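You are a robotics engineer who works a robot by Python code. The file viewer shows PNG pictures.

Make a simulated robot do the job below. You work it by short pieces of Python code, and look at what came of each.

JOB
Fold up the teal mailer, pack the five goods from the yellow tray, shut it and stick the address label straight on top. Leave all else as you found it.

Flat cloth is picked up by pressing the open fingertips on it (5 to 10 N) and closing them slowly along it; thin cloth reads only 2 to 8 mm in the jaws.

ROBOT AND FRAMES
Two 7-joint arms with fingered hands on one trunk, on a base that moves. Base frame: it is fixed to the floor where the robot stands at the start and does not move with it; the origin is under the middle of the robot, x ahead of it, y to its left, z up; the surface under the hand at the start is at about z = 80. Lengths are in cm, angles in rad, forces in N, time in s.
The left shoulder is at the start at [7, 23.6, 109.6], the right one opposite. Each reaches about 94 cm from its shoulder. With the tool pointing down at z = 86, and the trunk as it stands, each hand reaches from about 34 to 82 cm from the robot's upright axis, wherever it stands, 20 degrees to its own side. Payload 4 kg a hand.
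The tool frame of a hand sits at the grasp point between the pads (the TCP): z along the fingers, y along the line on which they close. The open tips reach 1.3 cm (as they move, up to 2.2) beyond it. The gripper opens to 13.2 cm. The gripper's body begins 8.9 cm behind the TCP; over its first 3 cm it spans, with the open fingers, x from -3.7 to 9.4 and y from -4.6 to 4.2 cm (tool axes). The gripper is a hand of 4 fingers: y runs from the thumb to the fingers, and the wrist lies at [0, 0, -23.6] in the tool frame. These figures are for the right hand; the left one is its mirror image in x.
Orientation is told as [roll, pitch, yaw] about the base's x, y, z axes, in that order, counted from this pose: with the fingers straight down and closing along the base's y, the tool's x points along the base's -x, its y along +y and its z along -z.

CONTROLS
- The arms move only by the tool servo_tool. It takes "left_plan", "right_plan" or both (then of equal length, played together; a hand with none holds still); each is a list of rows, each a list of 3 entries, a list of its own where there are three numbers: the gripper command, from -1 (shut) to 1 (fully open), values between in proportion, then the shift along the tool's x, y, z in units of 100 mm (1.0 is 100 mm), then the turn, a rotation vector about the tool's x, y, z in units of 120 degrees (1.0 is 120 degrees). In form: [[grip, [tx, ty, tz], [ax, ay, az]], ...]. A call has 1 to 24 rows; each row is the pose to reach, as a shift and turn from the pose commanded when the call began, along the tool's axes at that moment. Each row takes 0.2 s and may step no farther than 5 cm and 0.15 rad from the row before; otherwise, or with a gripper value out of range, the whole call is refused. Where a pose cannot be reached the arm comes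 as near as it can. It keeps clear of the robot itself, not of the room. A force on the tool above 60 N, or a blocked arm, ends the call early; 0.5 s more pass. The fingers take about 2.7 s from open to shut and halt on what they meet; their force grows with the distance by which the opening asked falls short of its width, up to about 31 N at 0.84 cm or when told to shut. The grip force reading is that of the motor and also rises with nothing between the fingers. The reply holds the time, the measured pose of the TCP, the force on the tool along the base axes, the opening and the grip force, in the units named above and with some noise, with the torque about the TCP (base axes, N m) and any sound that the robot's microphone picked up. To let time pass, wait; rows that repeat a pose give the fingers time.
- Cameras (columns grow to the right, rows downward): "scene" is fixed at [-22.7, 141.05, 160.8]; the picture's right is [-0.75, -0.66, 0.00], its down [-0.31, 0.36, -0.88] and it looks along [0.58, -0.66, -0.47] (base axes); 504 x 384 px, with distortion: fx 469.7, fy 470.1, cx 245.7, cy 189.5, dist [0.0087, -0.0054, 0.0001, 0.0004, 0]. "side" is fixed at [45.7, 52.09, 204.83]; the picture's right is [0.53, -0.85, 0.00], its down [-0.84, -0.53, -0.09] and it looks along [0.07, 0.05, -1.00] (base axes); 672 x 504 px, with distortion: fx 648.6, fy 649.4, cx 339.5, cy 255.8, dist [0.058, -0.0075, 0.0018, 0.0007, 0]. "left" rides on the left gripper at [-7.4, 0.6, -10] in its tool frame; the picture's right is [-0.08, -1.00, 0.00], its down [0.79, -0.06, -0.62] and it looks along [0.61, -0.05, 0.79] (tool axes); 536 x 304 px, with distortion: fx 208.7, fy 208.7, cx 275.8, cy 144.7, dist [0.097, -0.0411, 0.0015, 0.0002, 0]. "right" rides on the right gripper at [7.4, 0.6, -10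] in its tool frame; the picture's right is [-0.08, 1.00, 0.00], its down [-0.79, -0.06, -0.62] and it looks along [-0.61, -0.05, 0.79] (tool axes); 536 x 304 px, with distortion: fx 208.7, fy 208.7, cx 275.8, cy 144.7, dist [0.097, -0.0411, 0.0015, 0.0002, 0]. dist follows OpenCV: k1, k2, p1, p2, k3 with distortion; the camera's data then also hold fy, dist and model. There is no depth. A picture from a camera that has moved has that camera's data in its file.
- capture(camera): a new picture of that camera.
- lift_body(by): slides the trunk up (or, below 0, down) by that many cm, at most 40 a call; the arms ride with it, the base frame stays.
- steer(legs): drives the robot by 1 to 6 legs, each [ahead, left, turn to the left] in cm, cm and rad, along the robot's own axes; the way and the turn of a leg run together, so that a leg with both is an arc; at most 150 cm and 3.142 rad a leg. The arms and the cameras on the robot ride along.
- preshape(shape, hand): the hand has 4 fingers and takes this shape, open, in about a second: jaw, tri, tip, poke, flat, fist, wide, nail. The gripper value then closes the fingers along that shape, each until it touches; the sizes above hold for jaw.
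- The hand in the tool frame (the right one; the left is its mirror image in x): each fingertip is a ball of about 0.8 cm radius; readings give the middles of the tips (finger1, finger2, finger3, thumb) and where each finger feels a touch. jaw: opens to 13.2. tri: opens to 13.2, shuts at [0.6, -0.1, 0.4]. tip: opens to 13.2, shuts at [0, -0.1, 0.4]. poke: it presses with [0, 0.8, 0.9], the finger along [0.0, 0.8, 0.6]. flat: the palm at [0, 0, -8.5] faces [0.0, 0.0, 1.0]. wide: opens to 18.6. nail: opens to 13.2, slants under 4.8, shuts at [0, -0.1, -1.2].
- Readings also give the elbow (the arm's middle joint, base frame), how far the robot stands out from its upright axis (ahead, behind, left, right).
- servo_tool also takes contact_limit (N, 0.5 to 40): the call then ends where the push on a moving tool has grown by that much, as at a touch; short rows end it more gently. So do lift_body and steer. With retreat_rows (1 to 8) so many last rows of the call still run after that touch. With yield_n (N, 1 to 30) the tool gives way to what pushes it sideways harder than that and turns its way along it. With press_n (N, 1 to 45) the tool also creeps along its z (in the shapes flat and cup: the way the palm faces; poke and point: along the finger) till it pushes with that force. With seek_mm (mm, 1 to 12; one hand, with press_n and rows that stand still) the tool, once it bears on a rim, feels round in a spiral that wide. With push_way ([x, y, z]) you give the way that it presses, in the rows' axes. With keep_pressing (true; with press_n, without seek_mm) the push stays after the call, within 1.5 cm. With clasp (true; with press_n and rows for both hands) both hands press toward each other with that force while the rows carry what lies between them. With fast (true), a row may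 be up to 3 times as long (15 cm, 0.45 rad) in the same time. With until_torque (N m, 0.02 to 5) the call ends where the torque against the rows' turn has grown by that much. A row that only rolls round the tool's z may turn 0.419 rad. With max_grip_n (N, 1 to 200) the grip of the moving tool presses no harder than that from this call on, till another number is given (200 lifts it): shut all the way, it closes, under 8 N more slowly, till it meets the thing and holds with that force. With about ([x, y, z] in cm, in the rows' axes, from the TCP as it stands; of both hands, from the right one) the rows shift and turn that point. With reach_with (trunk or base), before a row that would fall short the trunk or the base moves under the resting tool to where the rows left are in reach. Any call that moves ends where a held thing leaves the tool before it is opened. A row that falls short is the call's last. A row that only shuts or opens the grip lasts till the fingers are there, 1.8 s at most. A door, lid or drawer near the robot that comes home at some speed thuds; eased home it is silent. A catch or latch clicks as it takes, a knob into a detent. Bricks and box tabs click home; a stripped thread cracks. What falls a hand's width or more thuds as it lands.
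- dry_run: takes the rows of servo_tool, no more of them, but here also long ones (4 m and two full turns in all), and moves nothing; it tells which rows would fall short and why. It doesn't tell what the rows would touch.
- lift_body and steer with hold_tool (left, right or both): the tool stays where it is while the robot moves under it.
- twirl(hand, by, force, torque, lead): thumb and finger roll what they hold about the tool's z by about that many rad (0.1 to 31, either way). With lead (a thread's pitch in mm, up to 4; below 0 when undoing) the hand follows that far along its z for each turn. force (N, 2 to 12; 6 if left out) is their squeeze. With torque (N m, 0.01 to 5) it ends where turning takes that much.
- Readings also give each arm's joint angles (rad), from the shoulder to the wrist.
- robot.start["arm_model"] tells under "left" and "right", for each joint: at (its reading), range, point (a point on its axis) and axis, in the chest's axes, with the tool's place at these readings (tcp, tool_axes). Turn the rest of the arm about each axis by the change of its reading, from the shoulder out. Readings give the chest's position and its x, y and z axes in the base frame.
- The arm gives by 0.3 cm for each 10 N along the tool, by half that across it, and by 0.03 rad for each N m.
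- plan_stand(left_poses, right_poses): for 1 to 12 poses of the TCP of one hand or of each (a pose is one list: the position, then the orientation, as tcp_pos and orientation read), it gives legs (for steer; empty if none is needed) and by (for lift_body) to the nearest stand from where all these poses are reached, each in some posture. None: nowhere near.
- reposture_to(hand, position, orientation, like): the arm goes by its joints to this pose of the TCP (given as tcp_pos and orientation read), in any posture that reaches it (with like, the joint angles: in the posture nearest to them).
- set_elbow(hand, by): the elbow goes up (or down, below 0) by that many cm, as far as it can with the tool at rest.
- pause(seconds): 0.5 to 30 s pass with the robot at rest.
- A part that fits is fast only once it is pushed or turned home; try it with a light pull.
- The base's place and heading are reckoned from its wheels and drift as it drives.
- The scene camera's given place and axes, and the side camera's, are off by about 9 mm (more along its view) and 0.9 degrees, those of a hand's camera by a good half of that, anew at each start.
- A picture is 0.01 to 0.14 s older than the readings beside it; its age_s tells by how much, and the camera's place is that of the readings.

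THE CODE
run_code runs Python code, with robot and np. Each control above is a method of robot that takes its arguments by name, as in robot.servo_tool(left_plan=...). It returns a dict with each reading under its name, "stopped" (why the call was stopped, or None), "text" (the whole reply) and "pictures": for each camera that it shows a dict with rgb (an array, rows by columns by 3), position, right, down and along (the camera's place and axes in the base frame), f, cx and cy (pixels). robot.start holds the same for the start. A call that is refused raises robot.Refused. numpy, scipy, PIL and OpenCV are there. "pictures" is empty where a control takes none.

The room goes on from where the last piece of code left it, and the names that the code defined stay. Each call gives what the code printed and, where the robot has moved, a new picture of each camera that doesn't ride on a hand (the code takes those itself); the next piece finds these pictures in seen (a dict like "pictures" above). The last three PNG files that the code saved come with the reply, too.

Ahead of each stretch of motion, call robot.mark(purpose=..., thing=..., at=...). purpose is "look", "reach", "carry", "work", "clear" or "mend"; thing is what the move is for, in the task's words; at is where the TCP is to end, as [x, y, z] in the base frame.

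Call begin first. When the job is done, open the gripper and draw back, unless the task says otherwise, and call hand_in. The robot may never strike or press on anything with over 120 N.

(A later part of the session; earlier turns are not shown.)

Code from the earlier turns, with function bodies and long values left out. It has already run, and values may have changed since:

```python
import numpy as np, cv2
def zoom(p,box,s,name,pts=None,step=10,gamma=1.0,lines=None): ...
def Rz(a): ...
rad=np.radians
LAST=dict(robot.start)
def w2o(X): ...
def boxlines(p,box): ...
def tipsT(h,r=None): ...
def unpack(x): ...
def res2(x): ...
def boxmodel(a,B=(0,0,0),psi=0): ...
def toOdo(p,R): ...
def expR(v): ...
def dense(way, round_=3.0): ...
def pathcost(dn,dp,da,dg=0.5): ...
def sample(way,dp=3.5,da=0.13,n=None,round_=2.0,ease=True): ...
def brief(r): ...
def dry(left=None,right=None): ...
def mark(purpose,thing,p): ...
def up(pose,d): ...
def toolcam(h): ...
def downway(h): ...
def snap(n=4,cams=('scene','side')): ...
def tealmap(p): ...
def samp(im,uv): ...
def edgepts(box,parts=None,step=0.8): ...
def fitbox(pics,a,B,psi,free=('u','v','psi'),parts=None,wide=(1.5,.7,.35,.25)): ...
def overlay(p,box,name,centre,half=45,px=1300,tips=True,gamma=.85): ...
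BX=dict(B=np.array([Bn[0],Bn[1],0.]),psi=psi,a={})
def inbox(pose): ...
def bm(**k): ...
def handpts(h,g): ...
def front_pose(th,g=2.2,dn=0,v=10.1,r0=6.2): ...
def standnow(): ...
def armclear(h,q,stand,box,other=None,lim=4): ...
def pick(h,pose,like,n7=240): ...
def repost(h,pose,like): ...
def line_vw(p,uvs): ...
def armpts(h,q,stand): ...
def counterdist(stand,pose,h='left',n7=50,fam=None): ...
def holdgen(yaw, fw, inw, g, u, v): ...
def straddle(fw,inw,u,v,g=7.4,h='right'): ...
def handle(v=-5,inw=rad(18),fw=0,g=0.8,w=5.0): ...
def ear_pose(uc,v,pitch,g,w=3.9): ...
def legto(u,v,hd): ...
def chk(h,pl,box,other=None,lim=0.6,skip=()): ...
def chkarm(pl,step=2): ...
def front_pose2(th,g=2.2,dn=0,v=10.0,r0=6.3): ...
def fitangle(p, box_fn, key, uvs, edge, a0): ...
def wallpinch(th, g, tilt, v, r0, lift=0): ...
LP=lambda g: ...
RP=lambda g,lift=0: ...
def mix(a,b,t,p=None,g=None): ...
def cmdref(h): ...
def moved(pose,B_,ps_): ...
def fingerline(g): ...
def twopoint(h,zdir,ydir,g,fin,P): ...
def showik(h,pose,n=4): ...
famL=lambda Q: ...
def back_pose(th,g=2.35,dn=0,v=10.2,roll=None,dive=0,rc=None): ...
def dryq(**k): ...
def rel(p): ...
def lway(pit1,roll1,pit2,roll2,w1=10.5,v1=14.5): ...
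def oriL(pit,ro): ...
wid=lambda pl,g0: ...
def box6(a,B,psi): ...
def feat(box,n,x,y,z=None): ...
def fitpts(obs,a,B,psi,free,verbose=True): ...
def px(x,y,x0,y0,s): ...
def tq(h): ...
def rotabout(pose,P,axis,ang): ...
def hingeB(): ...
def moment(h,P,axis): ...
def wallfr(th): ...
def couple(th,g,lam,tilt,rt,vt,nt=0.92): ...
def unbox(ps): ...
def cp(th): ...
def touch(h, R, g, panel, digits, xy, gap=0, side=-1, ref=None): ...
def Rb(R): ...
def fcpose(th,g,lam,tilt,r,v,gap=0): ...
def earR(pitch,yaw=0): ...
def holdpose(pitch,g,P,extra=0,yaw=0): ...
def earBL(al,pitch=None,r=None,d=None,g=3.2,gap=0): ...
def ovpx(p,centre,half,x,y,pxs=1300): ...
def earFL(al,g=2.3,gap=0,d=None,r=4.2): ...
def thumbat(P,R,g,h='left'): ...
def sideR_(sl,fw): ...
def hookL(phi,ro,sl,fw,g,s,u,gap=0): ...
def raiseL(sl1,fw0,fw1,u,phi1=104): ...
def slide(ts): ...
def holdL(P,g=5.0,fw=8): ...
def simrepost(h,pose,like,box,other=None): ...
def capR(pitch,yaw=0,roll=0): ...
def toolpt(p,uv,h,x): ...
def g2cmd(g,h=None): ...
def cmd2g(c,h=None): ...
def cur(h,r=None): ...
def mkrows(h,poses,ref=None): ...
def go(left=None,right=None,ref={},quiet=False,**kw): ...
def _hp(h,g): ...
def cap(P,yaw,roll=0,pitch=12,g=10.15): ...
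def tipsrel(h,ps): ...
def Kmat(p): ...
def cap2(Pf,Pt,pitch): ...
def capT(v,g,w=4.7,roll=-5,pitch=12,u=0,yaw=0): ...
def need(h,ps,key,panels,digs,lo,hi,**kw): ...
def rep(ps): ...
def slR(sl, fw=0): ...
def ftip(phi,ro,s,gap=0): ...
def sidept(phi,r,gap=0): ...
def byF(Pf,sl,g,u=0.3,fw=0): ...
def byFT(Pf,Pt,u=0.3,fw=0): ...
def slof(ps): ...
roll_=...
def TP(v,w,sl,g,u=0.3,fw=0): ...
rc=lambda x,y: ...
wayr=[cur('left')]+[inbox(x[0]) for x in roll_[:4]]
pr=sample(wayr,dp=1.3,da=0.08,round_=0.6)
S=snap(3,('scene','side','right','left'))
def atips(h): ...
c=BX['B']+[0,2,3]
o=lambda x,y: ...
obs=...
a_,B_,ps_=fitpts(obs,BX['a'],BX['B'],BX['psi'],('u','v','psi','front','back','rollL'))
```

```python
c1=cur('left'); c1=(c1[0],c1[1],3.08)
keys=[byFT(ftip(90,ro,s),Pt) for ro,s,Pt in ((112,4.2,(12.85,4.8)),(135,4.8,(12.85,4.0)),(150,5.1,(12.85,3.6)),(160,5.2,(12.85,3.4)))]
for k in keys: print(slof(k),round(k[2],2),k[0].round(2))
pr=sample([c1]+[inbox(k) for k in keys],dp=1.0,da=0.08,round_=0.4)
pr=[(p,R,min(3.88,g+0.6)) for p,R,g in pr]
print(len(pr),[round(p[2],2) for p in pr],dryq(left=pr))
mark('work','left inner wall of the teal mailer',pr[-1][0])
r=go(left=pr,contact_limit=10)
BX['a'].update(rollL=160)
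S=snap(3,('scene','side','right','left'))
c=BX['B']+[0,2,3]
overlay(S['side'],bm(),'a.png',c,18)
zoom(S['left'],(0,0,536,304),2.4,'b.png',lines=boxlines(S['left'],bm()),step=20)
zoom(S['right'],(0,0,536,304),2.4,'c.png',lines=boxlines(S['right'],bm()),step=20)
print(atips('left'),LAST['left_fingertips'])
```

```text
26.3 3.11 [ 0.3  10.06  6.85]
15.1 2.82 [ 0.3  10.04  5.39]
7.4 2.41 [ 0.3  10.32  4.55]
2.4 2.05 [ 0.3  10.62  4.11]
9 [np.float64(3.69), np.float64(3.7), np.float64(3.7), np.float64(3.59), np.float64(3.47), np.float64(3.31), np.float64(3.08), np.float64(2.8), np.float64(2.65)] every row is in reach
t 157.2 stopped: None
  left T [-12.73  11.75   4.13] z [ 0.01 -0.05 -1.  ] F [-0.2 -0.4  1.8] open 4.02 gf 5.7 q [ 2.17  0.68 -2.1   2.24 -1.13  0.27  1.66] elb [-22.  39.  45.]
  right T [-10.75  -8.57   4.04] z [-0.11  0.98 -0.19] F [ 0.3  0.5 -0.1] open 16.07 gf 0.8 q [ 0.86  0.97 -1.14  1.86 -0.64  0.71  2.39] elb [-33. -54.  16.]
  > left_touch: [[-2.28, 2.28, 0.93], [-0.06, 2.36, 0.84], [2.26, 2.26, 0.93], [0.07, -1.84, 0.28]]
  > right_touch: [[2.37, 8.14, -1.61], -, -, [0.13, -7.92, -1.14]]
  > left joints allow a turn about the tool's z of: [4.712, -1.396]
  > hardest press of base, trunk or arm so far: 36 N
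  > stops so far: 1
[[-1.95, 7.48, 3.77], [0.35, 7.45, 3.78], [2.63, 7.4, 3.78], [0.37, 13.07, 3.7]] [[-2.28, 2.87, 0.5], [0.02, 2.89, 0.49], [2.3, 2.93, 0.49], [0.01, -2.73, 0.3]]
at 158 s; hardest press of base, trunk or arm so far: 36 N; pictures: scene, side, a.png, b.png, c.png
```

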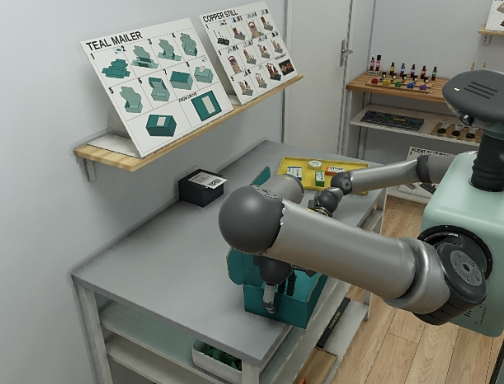

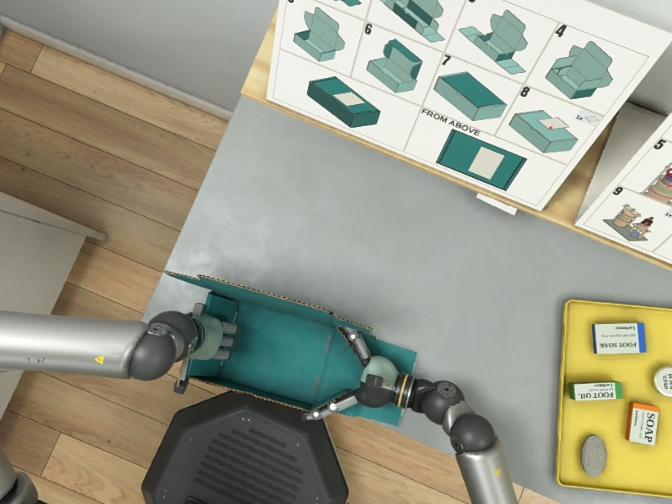

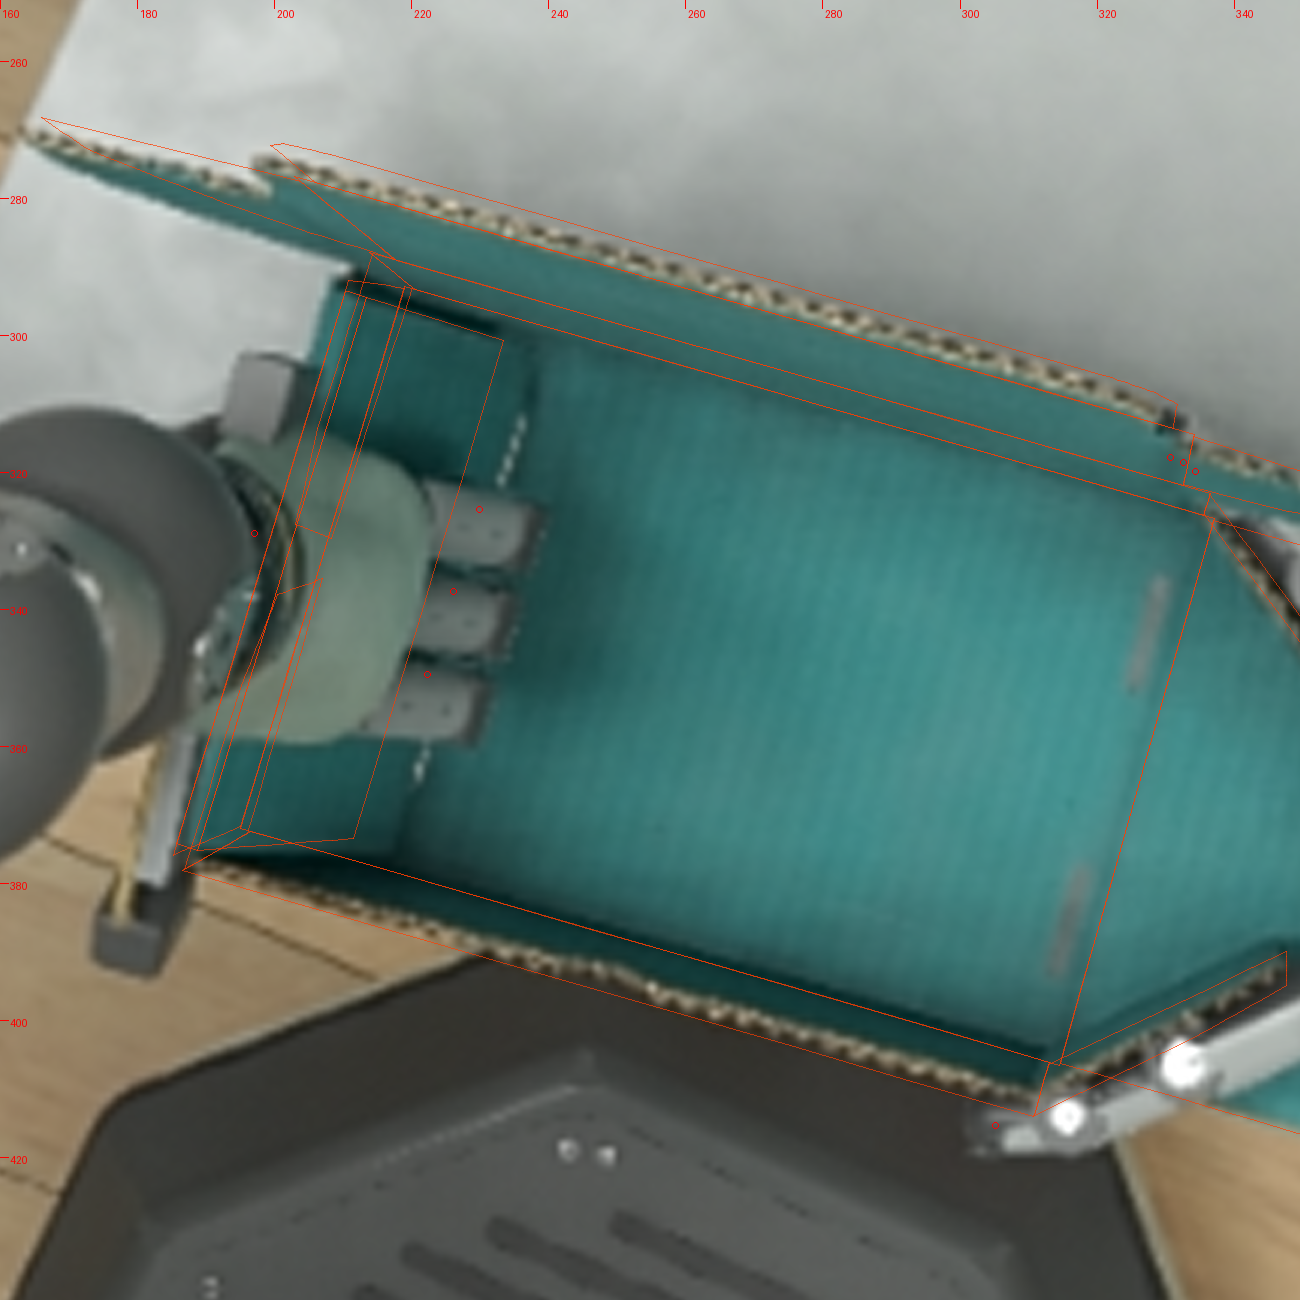

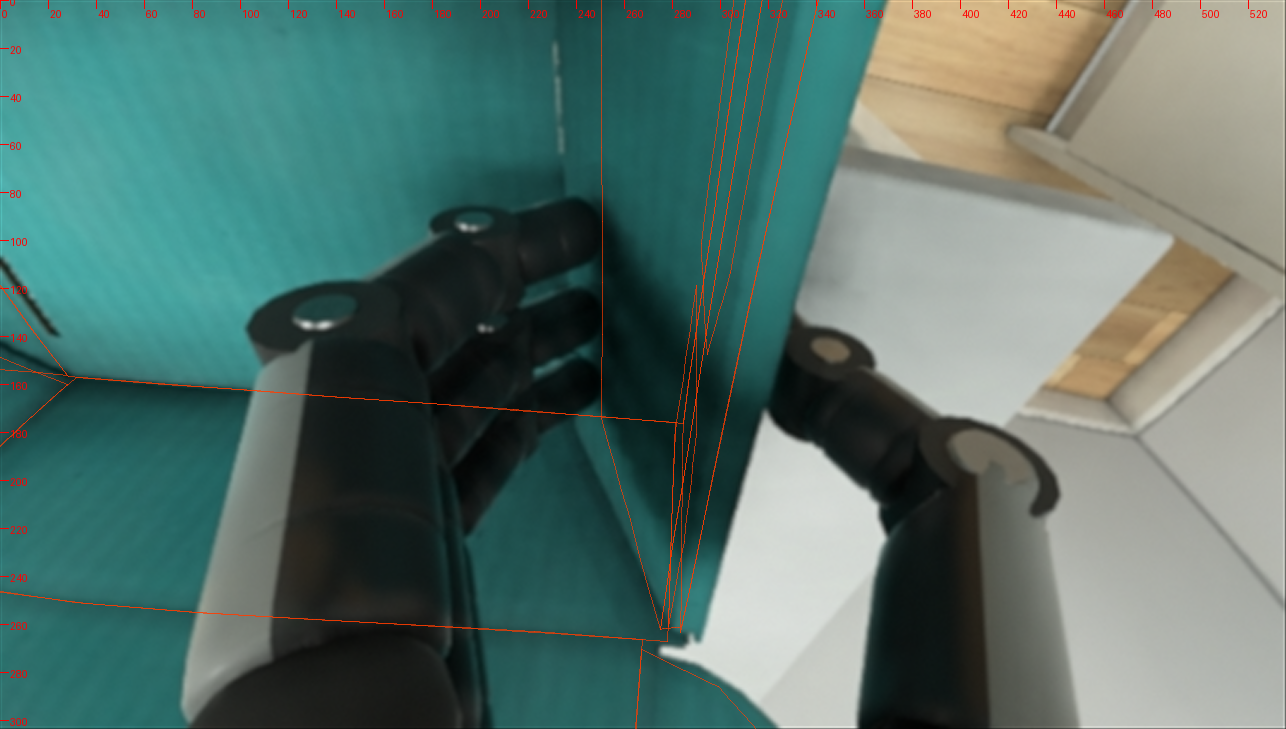

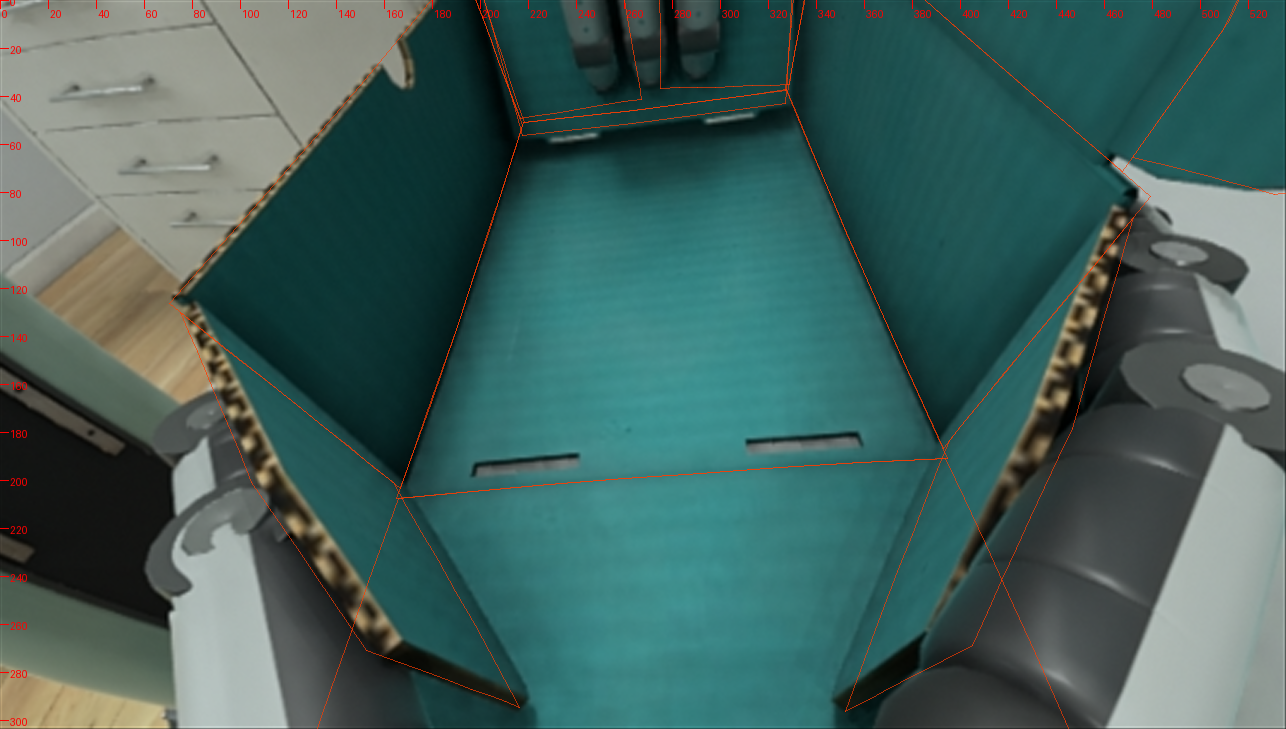

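```python
c1=cur('left'); u1=unbox(c1)
fin=inbox((u1[0]+[0,1.1,-0.7],slR(-3),0.8))
pr=[mix(c1,fin,t,g=g) for t,g in ((0.1,2.2),(0.35,1.7),(0.6,1.2),(0.85,0.8),(1,0.8),(1,0.8),(1,0.8))]
mark('work','left inner wall of the teal mailer',pr[-1][0])
r=go(left=pr)
BX['a'].update(rollL=178)
S=snap(3,('scene','side','right','left'))
overlay(S['side'],bm(),'a.png',c,18)
zoom(S['left'],(0,0,536,304),2.4,'b.png',step=20)
zoom(S['right'],(180,0,380,110),6.4,'c.png',step=20,gamma=.7)
print(atips('left'),LAST['left_fingertips'])
```

```text
t 159.9 stopped: None
  left T [-12.77  12.71   3.74] z [-0.    0.04 -1.  ] F [-0.6 -0.7 10.4] open 2.48 gf 26.9 q [ 2.17  0.61 -2.12  2.22 -1.18  0.28  1.69] elb [-21.  37.  46.]
  right T [-10.78  -8.58   4.04] z [-0.11  0.98 -0.19] F [ 0.8  1.4 -0.2] open 16.35 gf 1.0 q [ 0.86  0.97 -1.14  1.86 -0.64  0.71  2.39] elb [-33. -54.  16.]
  > left_mean force: [-0.07, -2.0, 10.91]
  > left_touch: [[-2.35, 1.37, 0.51], [-0.02, 1.41, 0.63], [2.3, 1.46, 0.6], [-0.02, -1.08, 0.1]]
  > right_mean force: [0.0, -0.02, -0.03]
  > right_touch: [[2.39, 8.03, -1.55], -, -, [0.05, -8.09, -1.16]]
  > left joints allow a turn about the tool's z of: [4.712, -1.222]
  > hardest press of base, trunk or arm so far: 36 N
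  > stops so far: 1
[[-1.89, 9.45, 3.22], [0.47, 9.45, 3.27], [2.8, 9.48, 3.27], [0.44, 13.12, 3.66]] [[-2.31, 1.88, 0.44], [0.05, 1.88, 0.39], [2.38, 1.86, 0.39], [0.02, -1.8, 0.16]]
at 160 s; hardest press of base, trunk or arm so far: 36 N; pictures: scene, side, a.png, b.png, c.png
```

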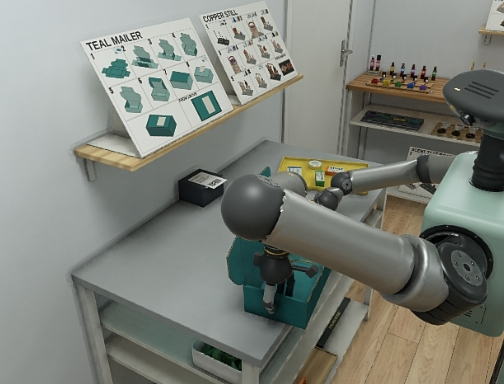

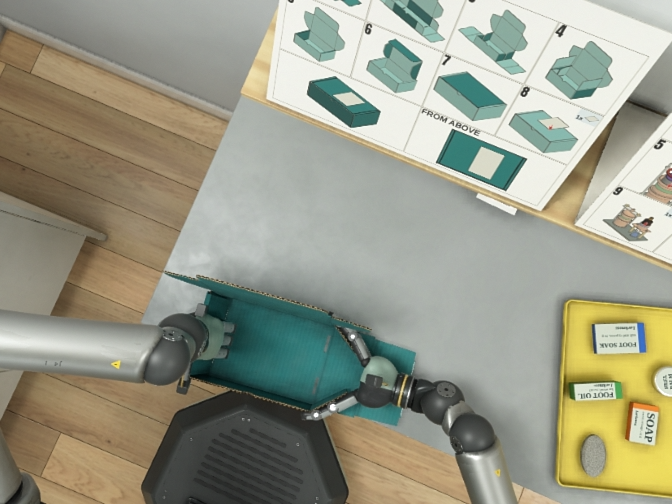

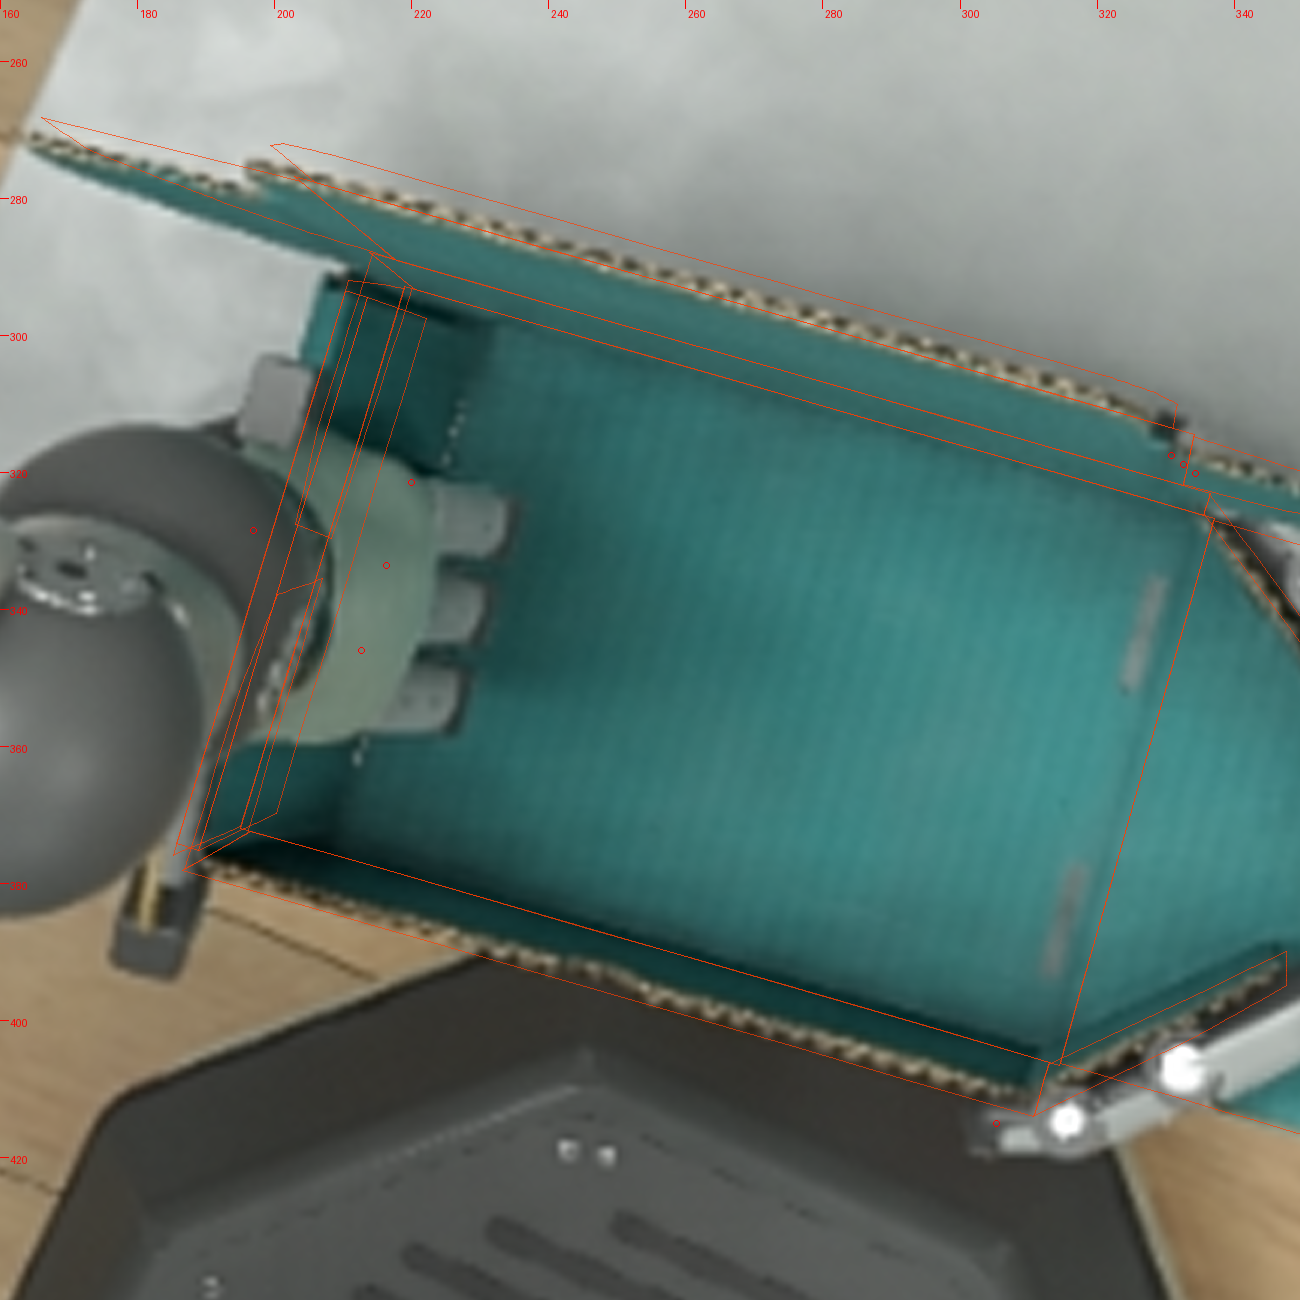

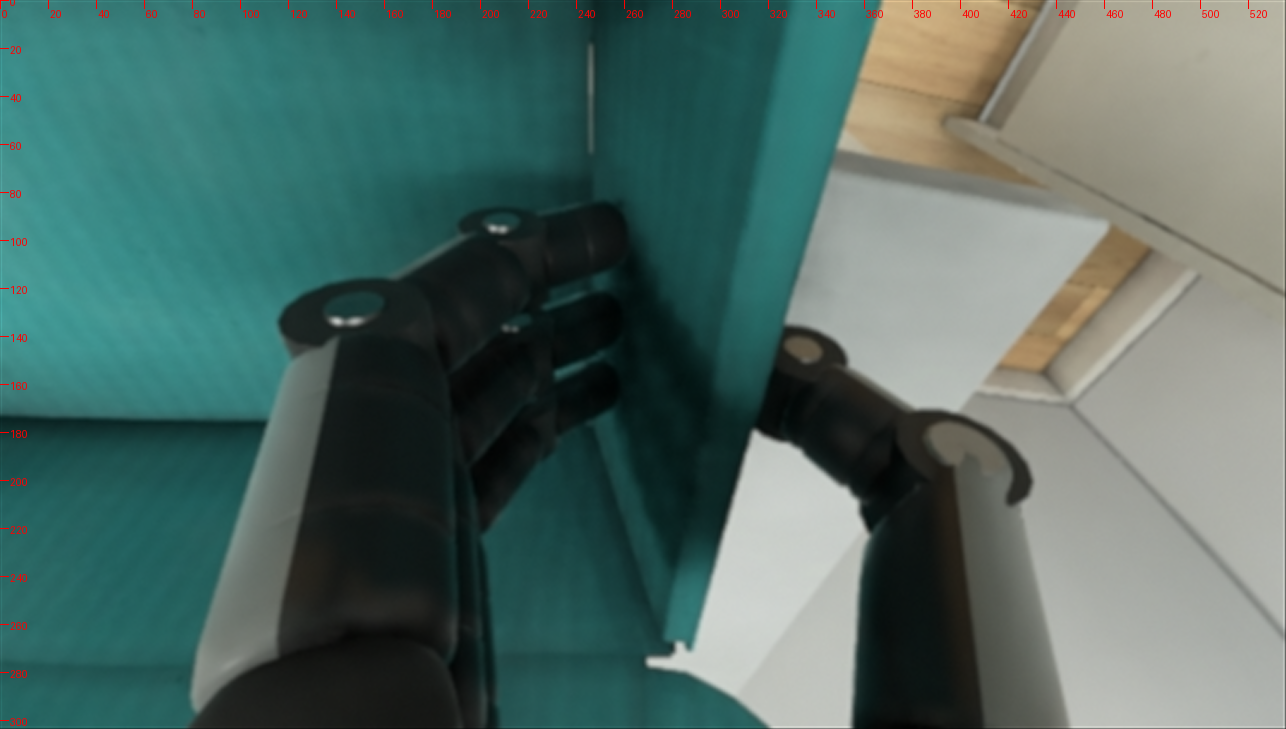

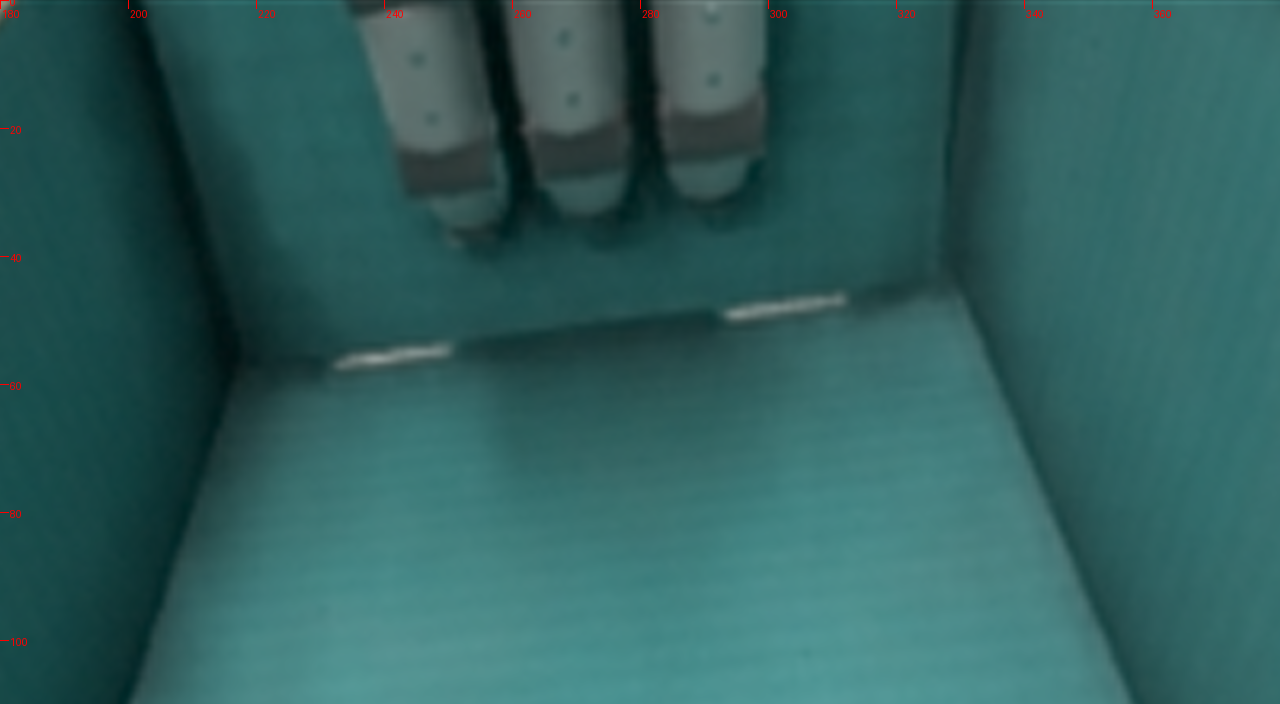

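```python
S=snap(8,('side','right','left'))
zoom(S['left'],(230,0,380,150),8,'a.png',step=10,gamma=.7)
zoom(S['left'],(230,150,380,300),8,'b.png',step=10,gamma=.7)
zoom(S['right'],(205,20,345,75),9,'c.png',step=10,gamma=.6)
```

```text
at 160 s; hardest press of base, trunk or arm so far: 36 N; pictures: a.png, b.png, c.png
```

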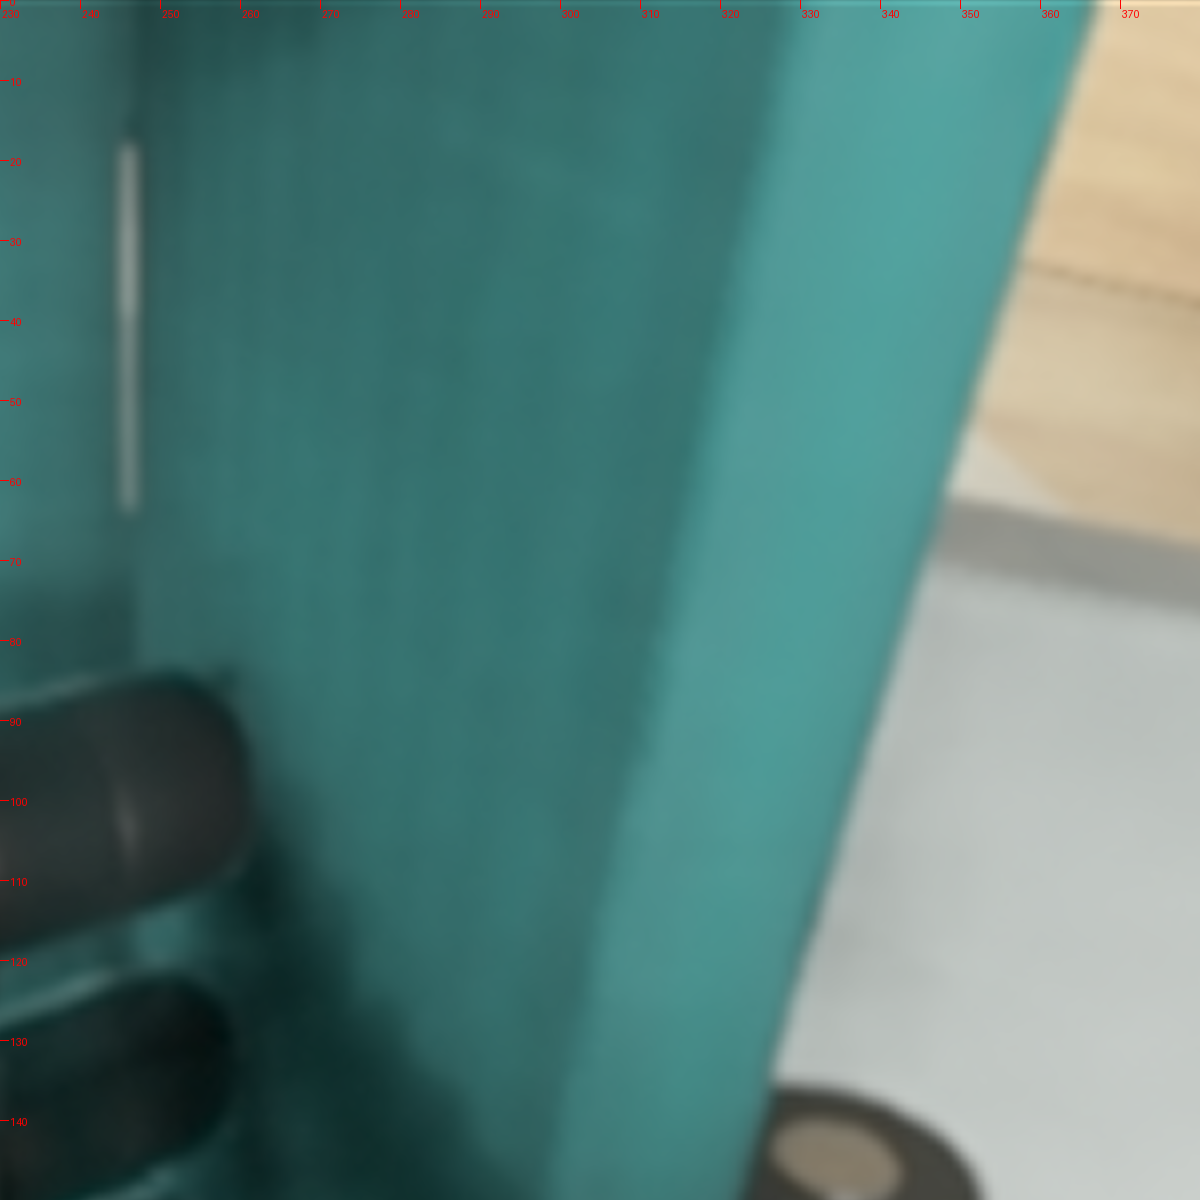

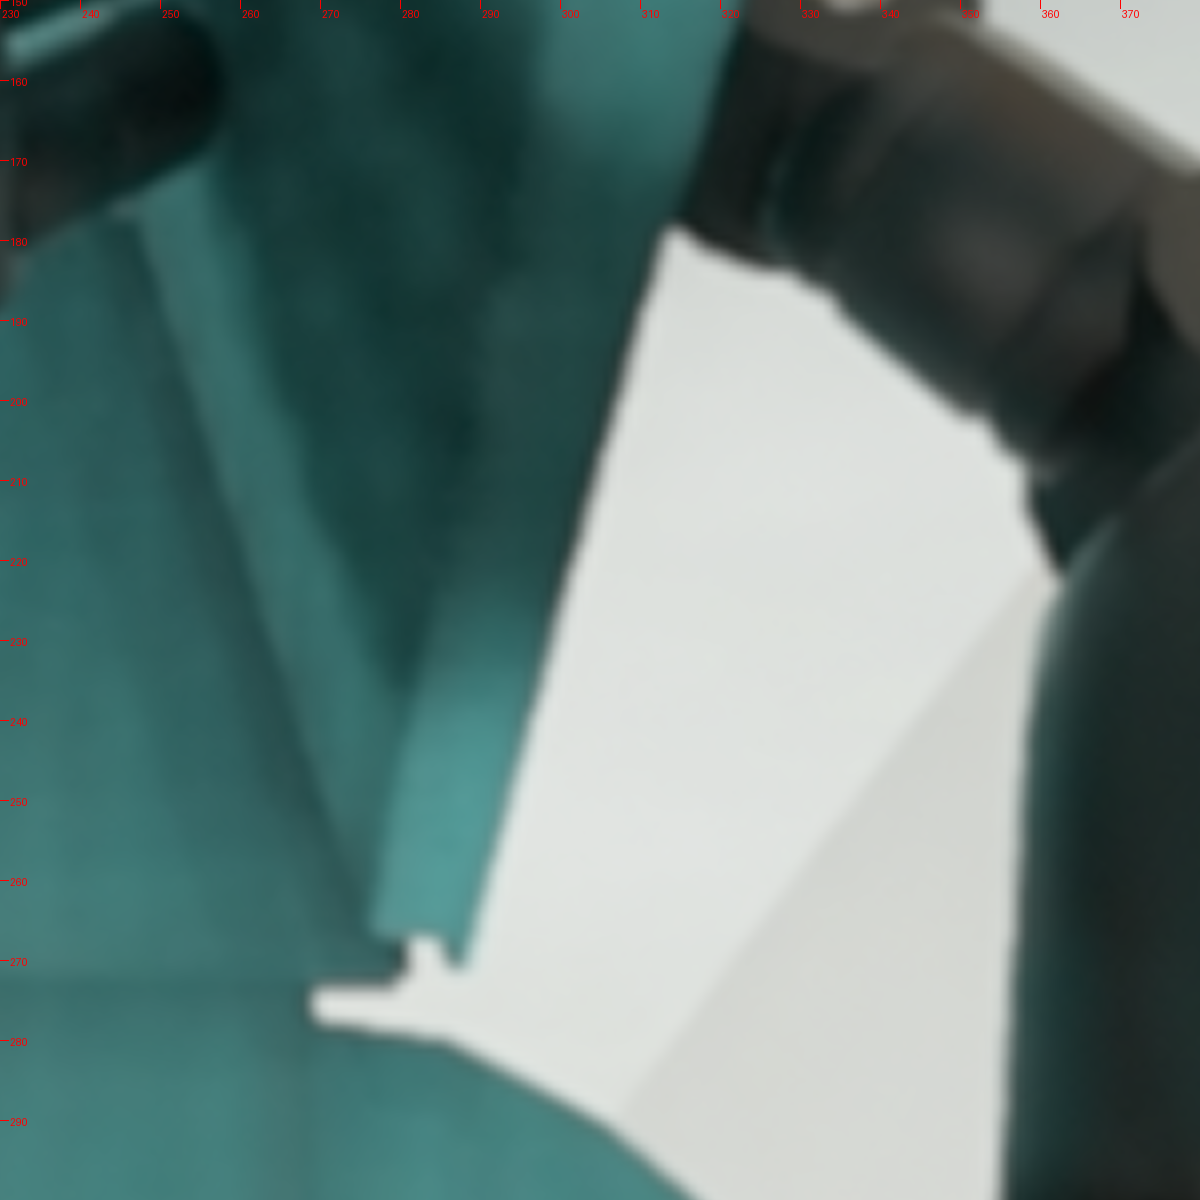

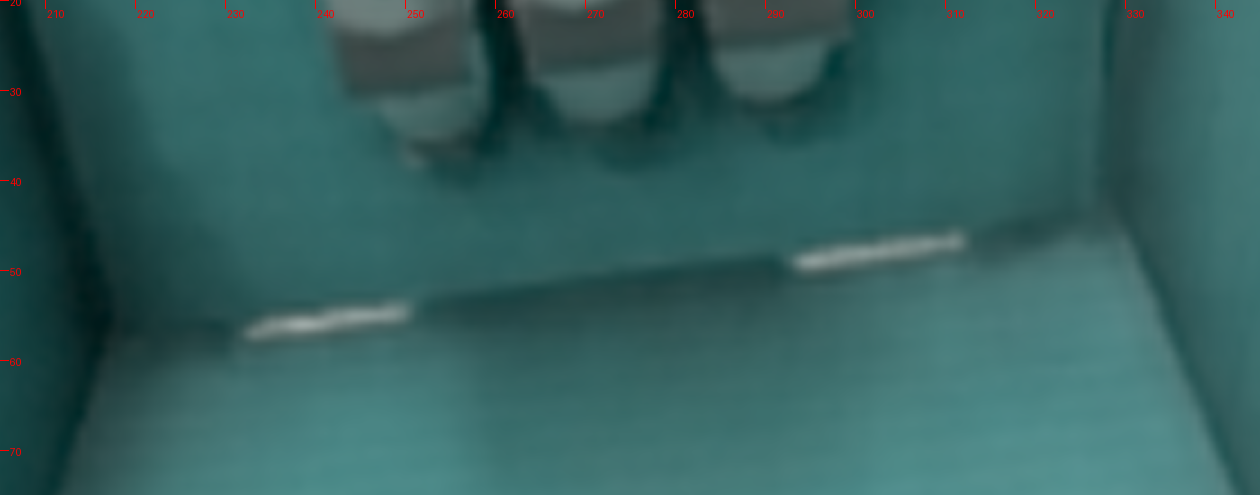

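```python
c1=cur('left'); c1=(c1[0],c1[1],0.8)
ax=Rz(BX['psi'])@np.array([1.,0,0]); Pc=rel([0.4,12.2,3.6])
pr=[up(rotabout(c1,Pc,ax,-rad(a)),Rz(BX['psi'])@np.array([0,dv,dz])) for a,dv,dz in ((2,0,0.2),(5,0.05,0.25),(8,0.1,0.25),(8,0.1,0.25),(8,0.1,0.25))]
mark('work','left inner wall of the teal mailer',pr[-1][0])
r=go(left=pr)
S=snap(3,('side','right','left'))
zoom(S['left'],(0,0,536,304),2.4,'b.png',step=20)
zoom(S['right'],(180,0,380,110),6.4,'c.png',step=20,gamma=.7)
print(atips('left'),LAST['left_fingertips'],tq('left'))
```

```text
t 161.1 stopped: None
  left T [-12.9   13.09   3.85] z [ 0.01 -0.08 -1.  ] F [0.7 3.6 0.5] open 1.61 gf 31.1 q [ 2.17  0.75 -2.12  2.27 -1.13  0.24  1.62] elb [-23.  41.  44.]
  right T [-10.48  -8.56   4.02] z [-0.11  0.98 -0.19] F [ 0.4 -3.1 -0.7] open 16.11 gf 0.6 q [ 0.86  0.98 -1.13  1.86 -0.64  0.71  2.39] elb [-34. -55.  16.]
  > left_mean force: [-0.21, 2.83, -0.32]
  > left_touch: [[-2.27, 0.59, 0.21], [-0.02, 0.56, 0.31], [2.31, 0.54, 0.17], [-0.03, -0.29, -0.09]]
  > right_mean force: [0.83, -2.82, -0.46]
  > right_touch: [[2.41, 7.95, -1.71], [0.03, 7.88, -1.31], -, [0.1, -8.03, -1.35]]
  > left joints allow a turn about the tool's z of: [4.712, -1.396]
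  > hardest press of base, trunk or arm so far: 36 N
  > stops so far: 1
[[-2.02, 10.43, 3.68], [0.34, 10.51, 3.63], [2.64, 10.47, 3.69], [0.39, 12.61, 3.83]] [[-2.35, 1.26, 0.26], [0.01, 1.18, 0.31], [2.31, 1.22, 0.27], [0.06, -0.9, -0.05]] [-0.023  0.045  0.01 ]
at 161 s; hardest press of base, trunk or arm so far: 36 N; pictures: scene, side, b.png, c.png
```

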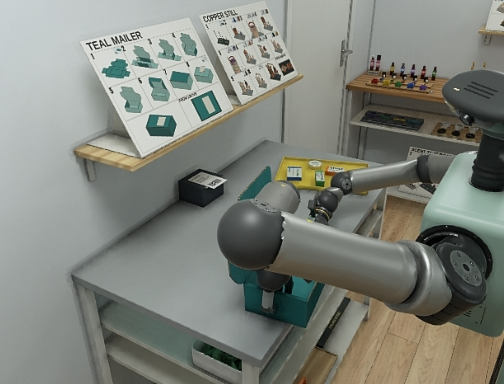

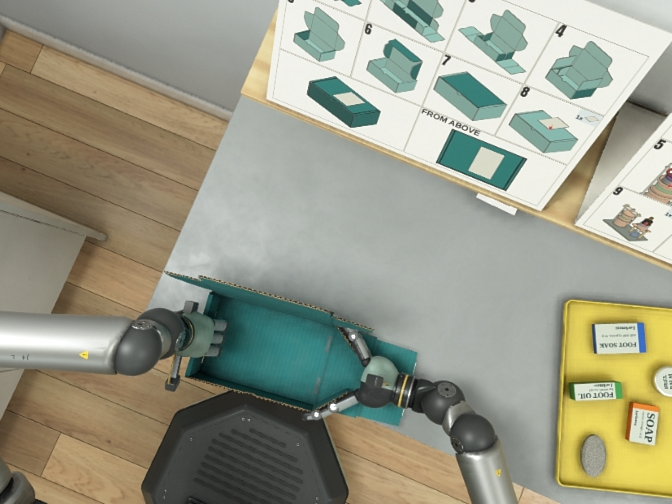

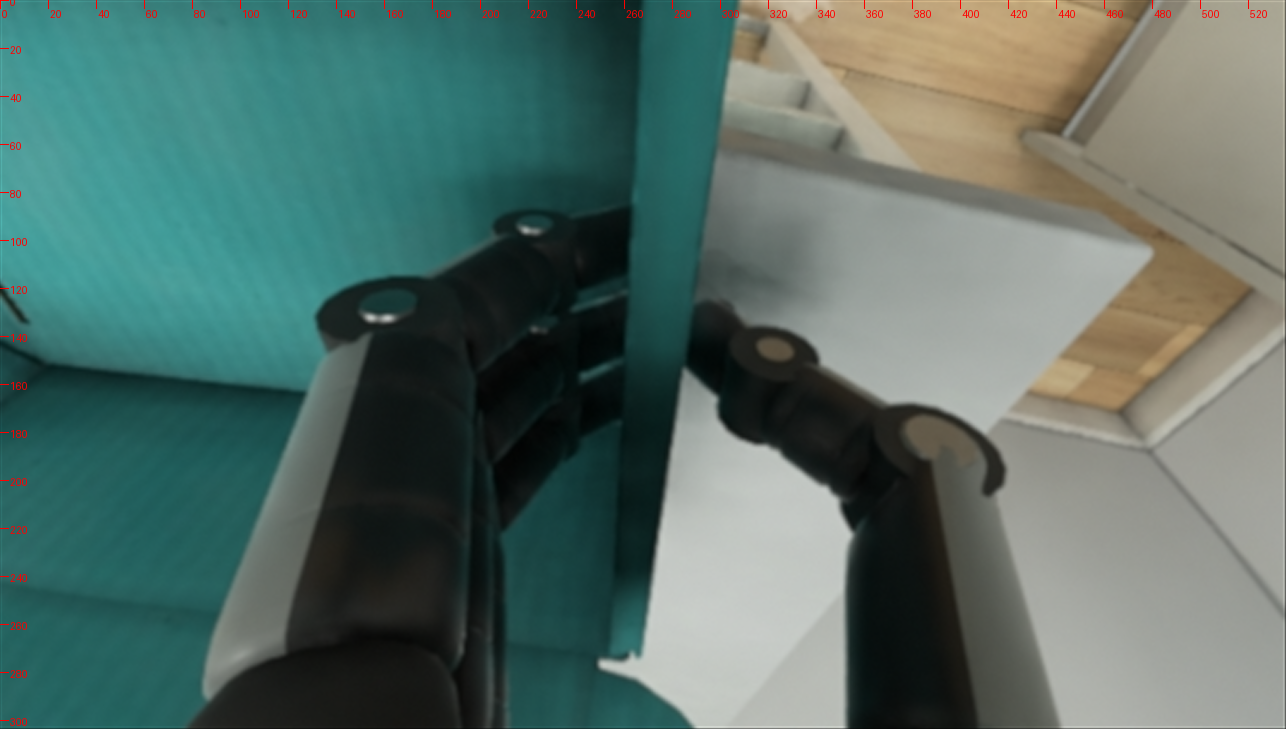

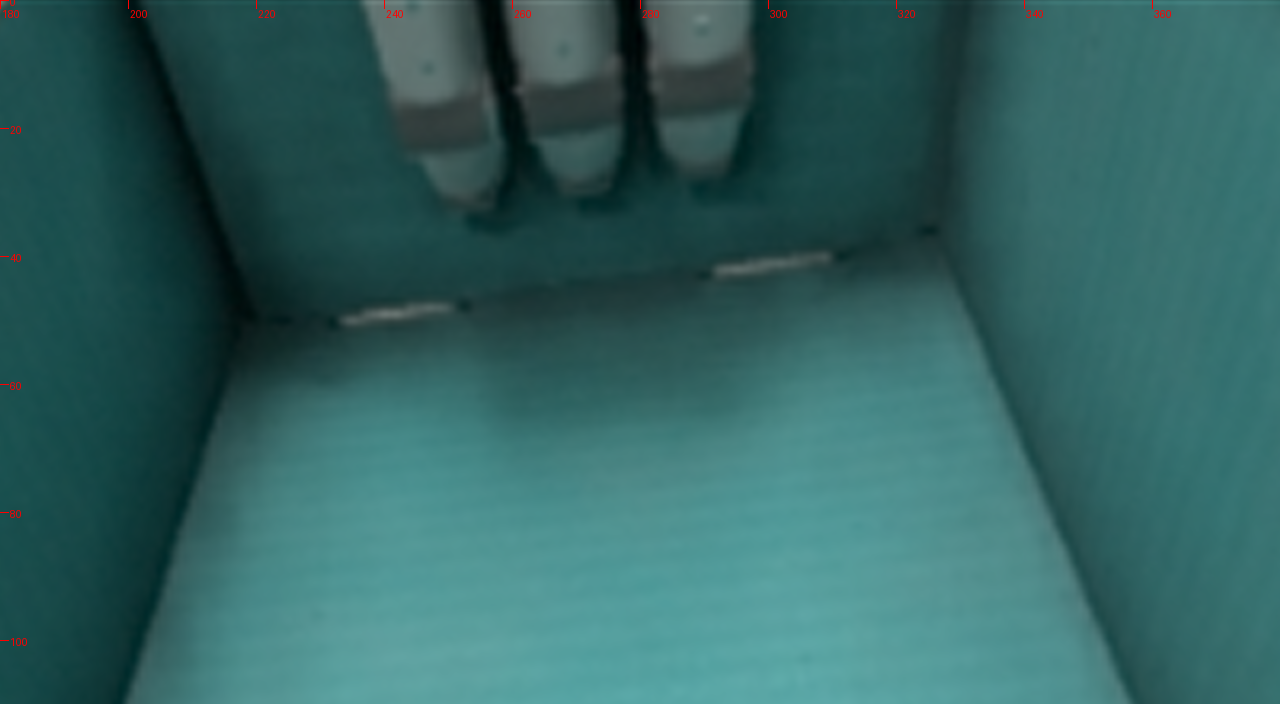

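```python
c1=cur('left'); c1=(c1[0],c1[1],0.8); Pc=rel([0.4,11.8,3.7])
pr=[rotabout(c1,Pc,ax,rad(a)) for a in (2,5,8,10,10,10,10,10)]
mark('work','left inner wall of the teal mailer (tabs into slots)',pr[-1][0])
r=go(left=pr,press_n=22,push_way=downway('left'))
print(r['text'][-600:])
S=snap(3,('side','right','left'))
zoom(S['left'],(0,0,536,304),2.4,'b.png',step=20)
zoom(S['right'],(180,0,380,110),6.4,'c.png',step=20,gamma=.7)
print(atips('left'),LAST['left_fingertips'],tq('left'))
```

```text
t 162.9 stopped: None
  left T [-12.85  13.13   3.43] z [-0.    0.09 -1.  ] F [-1.6  6.1 22.2] open 1.57 gf 30.9 q [ 2.15  0.57 -2.11  2.21 -1.22  0.28  1.7 ] elb [-20.  36.  45.]
  right T [-10.64  -8.6    4.18] z [-0.11  0.98 -0.19] F [ 1.6 -2.7 -1.8] open 16.1 gf 0.9 q [ 0.86  0.97 -1.14  1.86 -0.64  0.71  2.39] elb [-33. -54.  17.]
  > left_mean force: [-3.22, 5.46, 22.96]
  > left_touch: [[-2.33, 0.6, 0.27], [0.01, 0.67, 0.31], [2.25, 0.65, 0.34], [0.0, -0.44, -0.03]]
  > right_mean force: [1.22, -2.32, -0.87]
  > right_touch: [[2.33, 8.02, -1.74], [0.17, 7.89, -1.28], -, [0.04, -7.93, -1.34]]
  > left joints allow a turn about the tool's z of: [4.712, -1.222]
  > heard: click, click
  > hardest press of base, trunk or arm so far: 36 N
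  > stops so far: 1
08, -0.53]]
right_touch: [[2.33, 8.02, -1.74], [0.17, 7.89, -1.28], -, [0.04, -7.93, -1.34]]
right_joint angles: [0.855, 0.974, -1.136, 1.855, -0.641, 0.71, 2.386]
right_elbow: [21.62, 0.81, 96.51]
left joints allow a turn about the tool's z of: [4.712, -1.222]
trunk travel left (down, up): [-57.6, 36.4]
robot x, y, heading: [-9.45, 47.56, 0.133]
stands out: [55.1, 28.8, 47.9, 58.7]
chest position: [-9.11, 47.61, 109.76]
chest axes: [[0.9911, 0.1329, -0.0015], [-0.1329, 0.9911, 0.0007], [0.0016, -0.0005, 1.0]]
heard: click, click
hardest press of base, trunk or arm so far: 36 N
stops so far: 1
[[-1.8, 10.7, 2.98], [0.42, 10.67, 3.06], [2.67, 10.67, 3.06], [0.32, 12.83, 3.56]] [[-2.19, 1.07, 0.34], [0.03, 1.1, 0.28], [2.28, 1.1, 0.3], [-0.07, -1.1, -0.04]] [-0.163 -0.002  0.   ]
at 163 s; hardest press of base, trunk or arm so far: 36 N; pictures: scene, side, b.png, c.png
```

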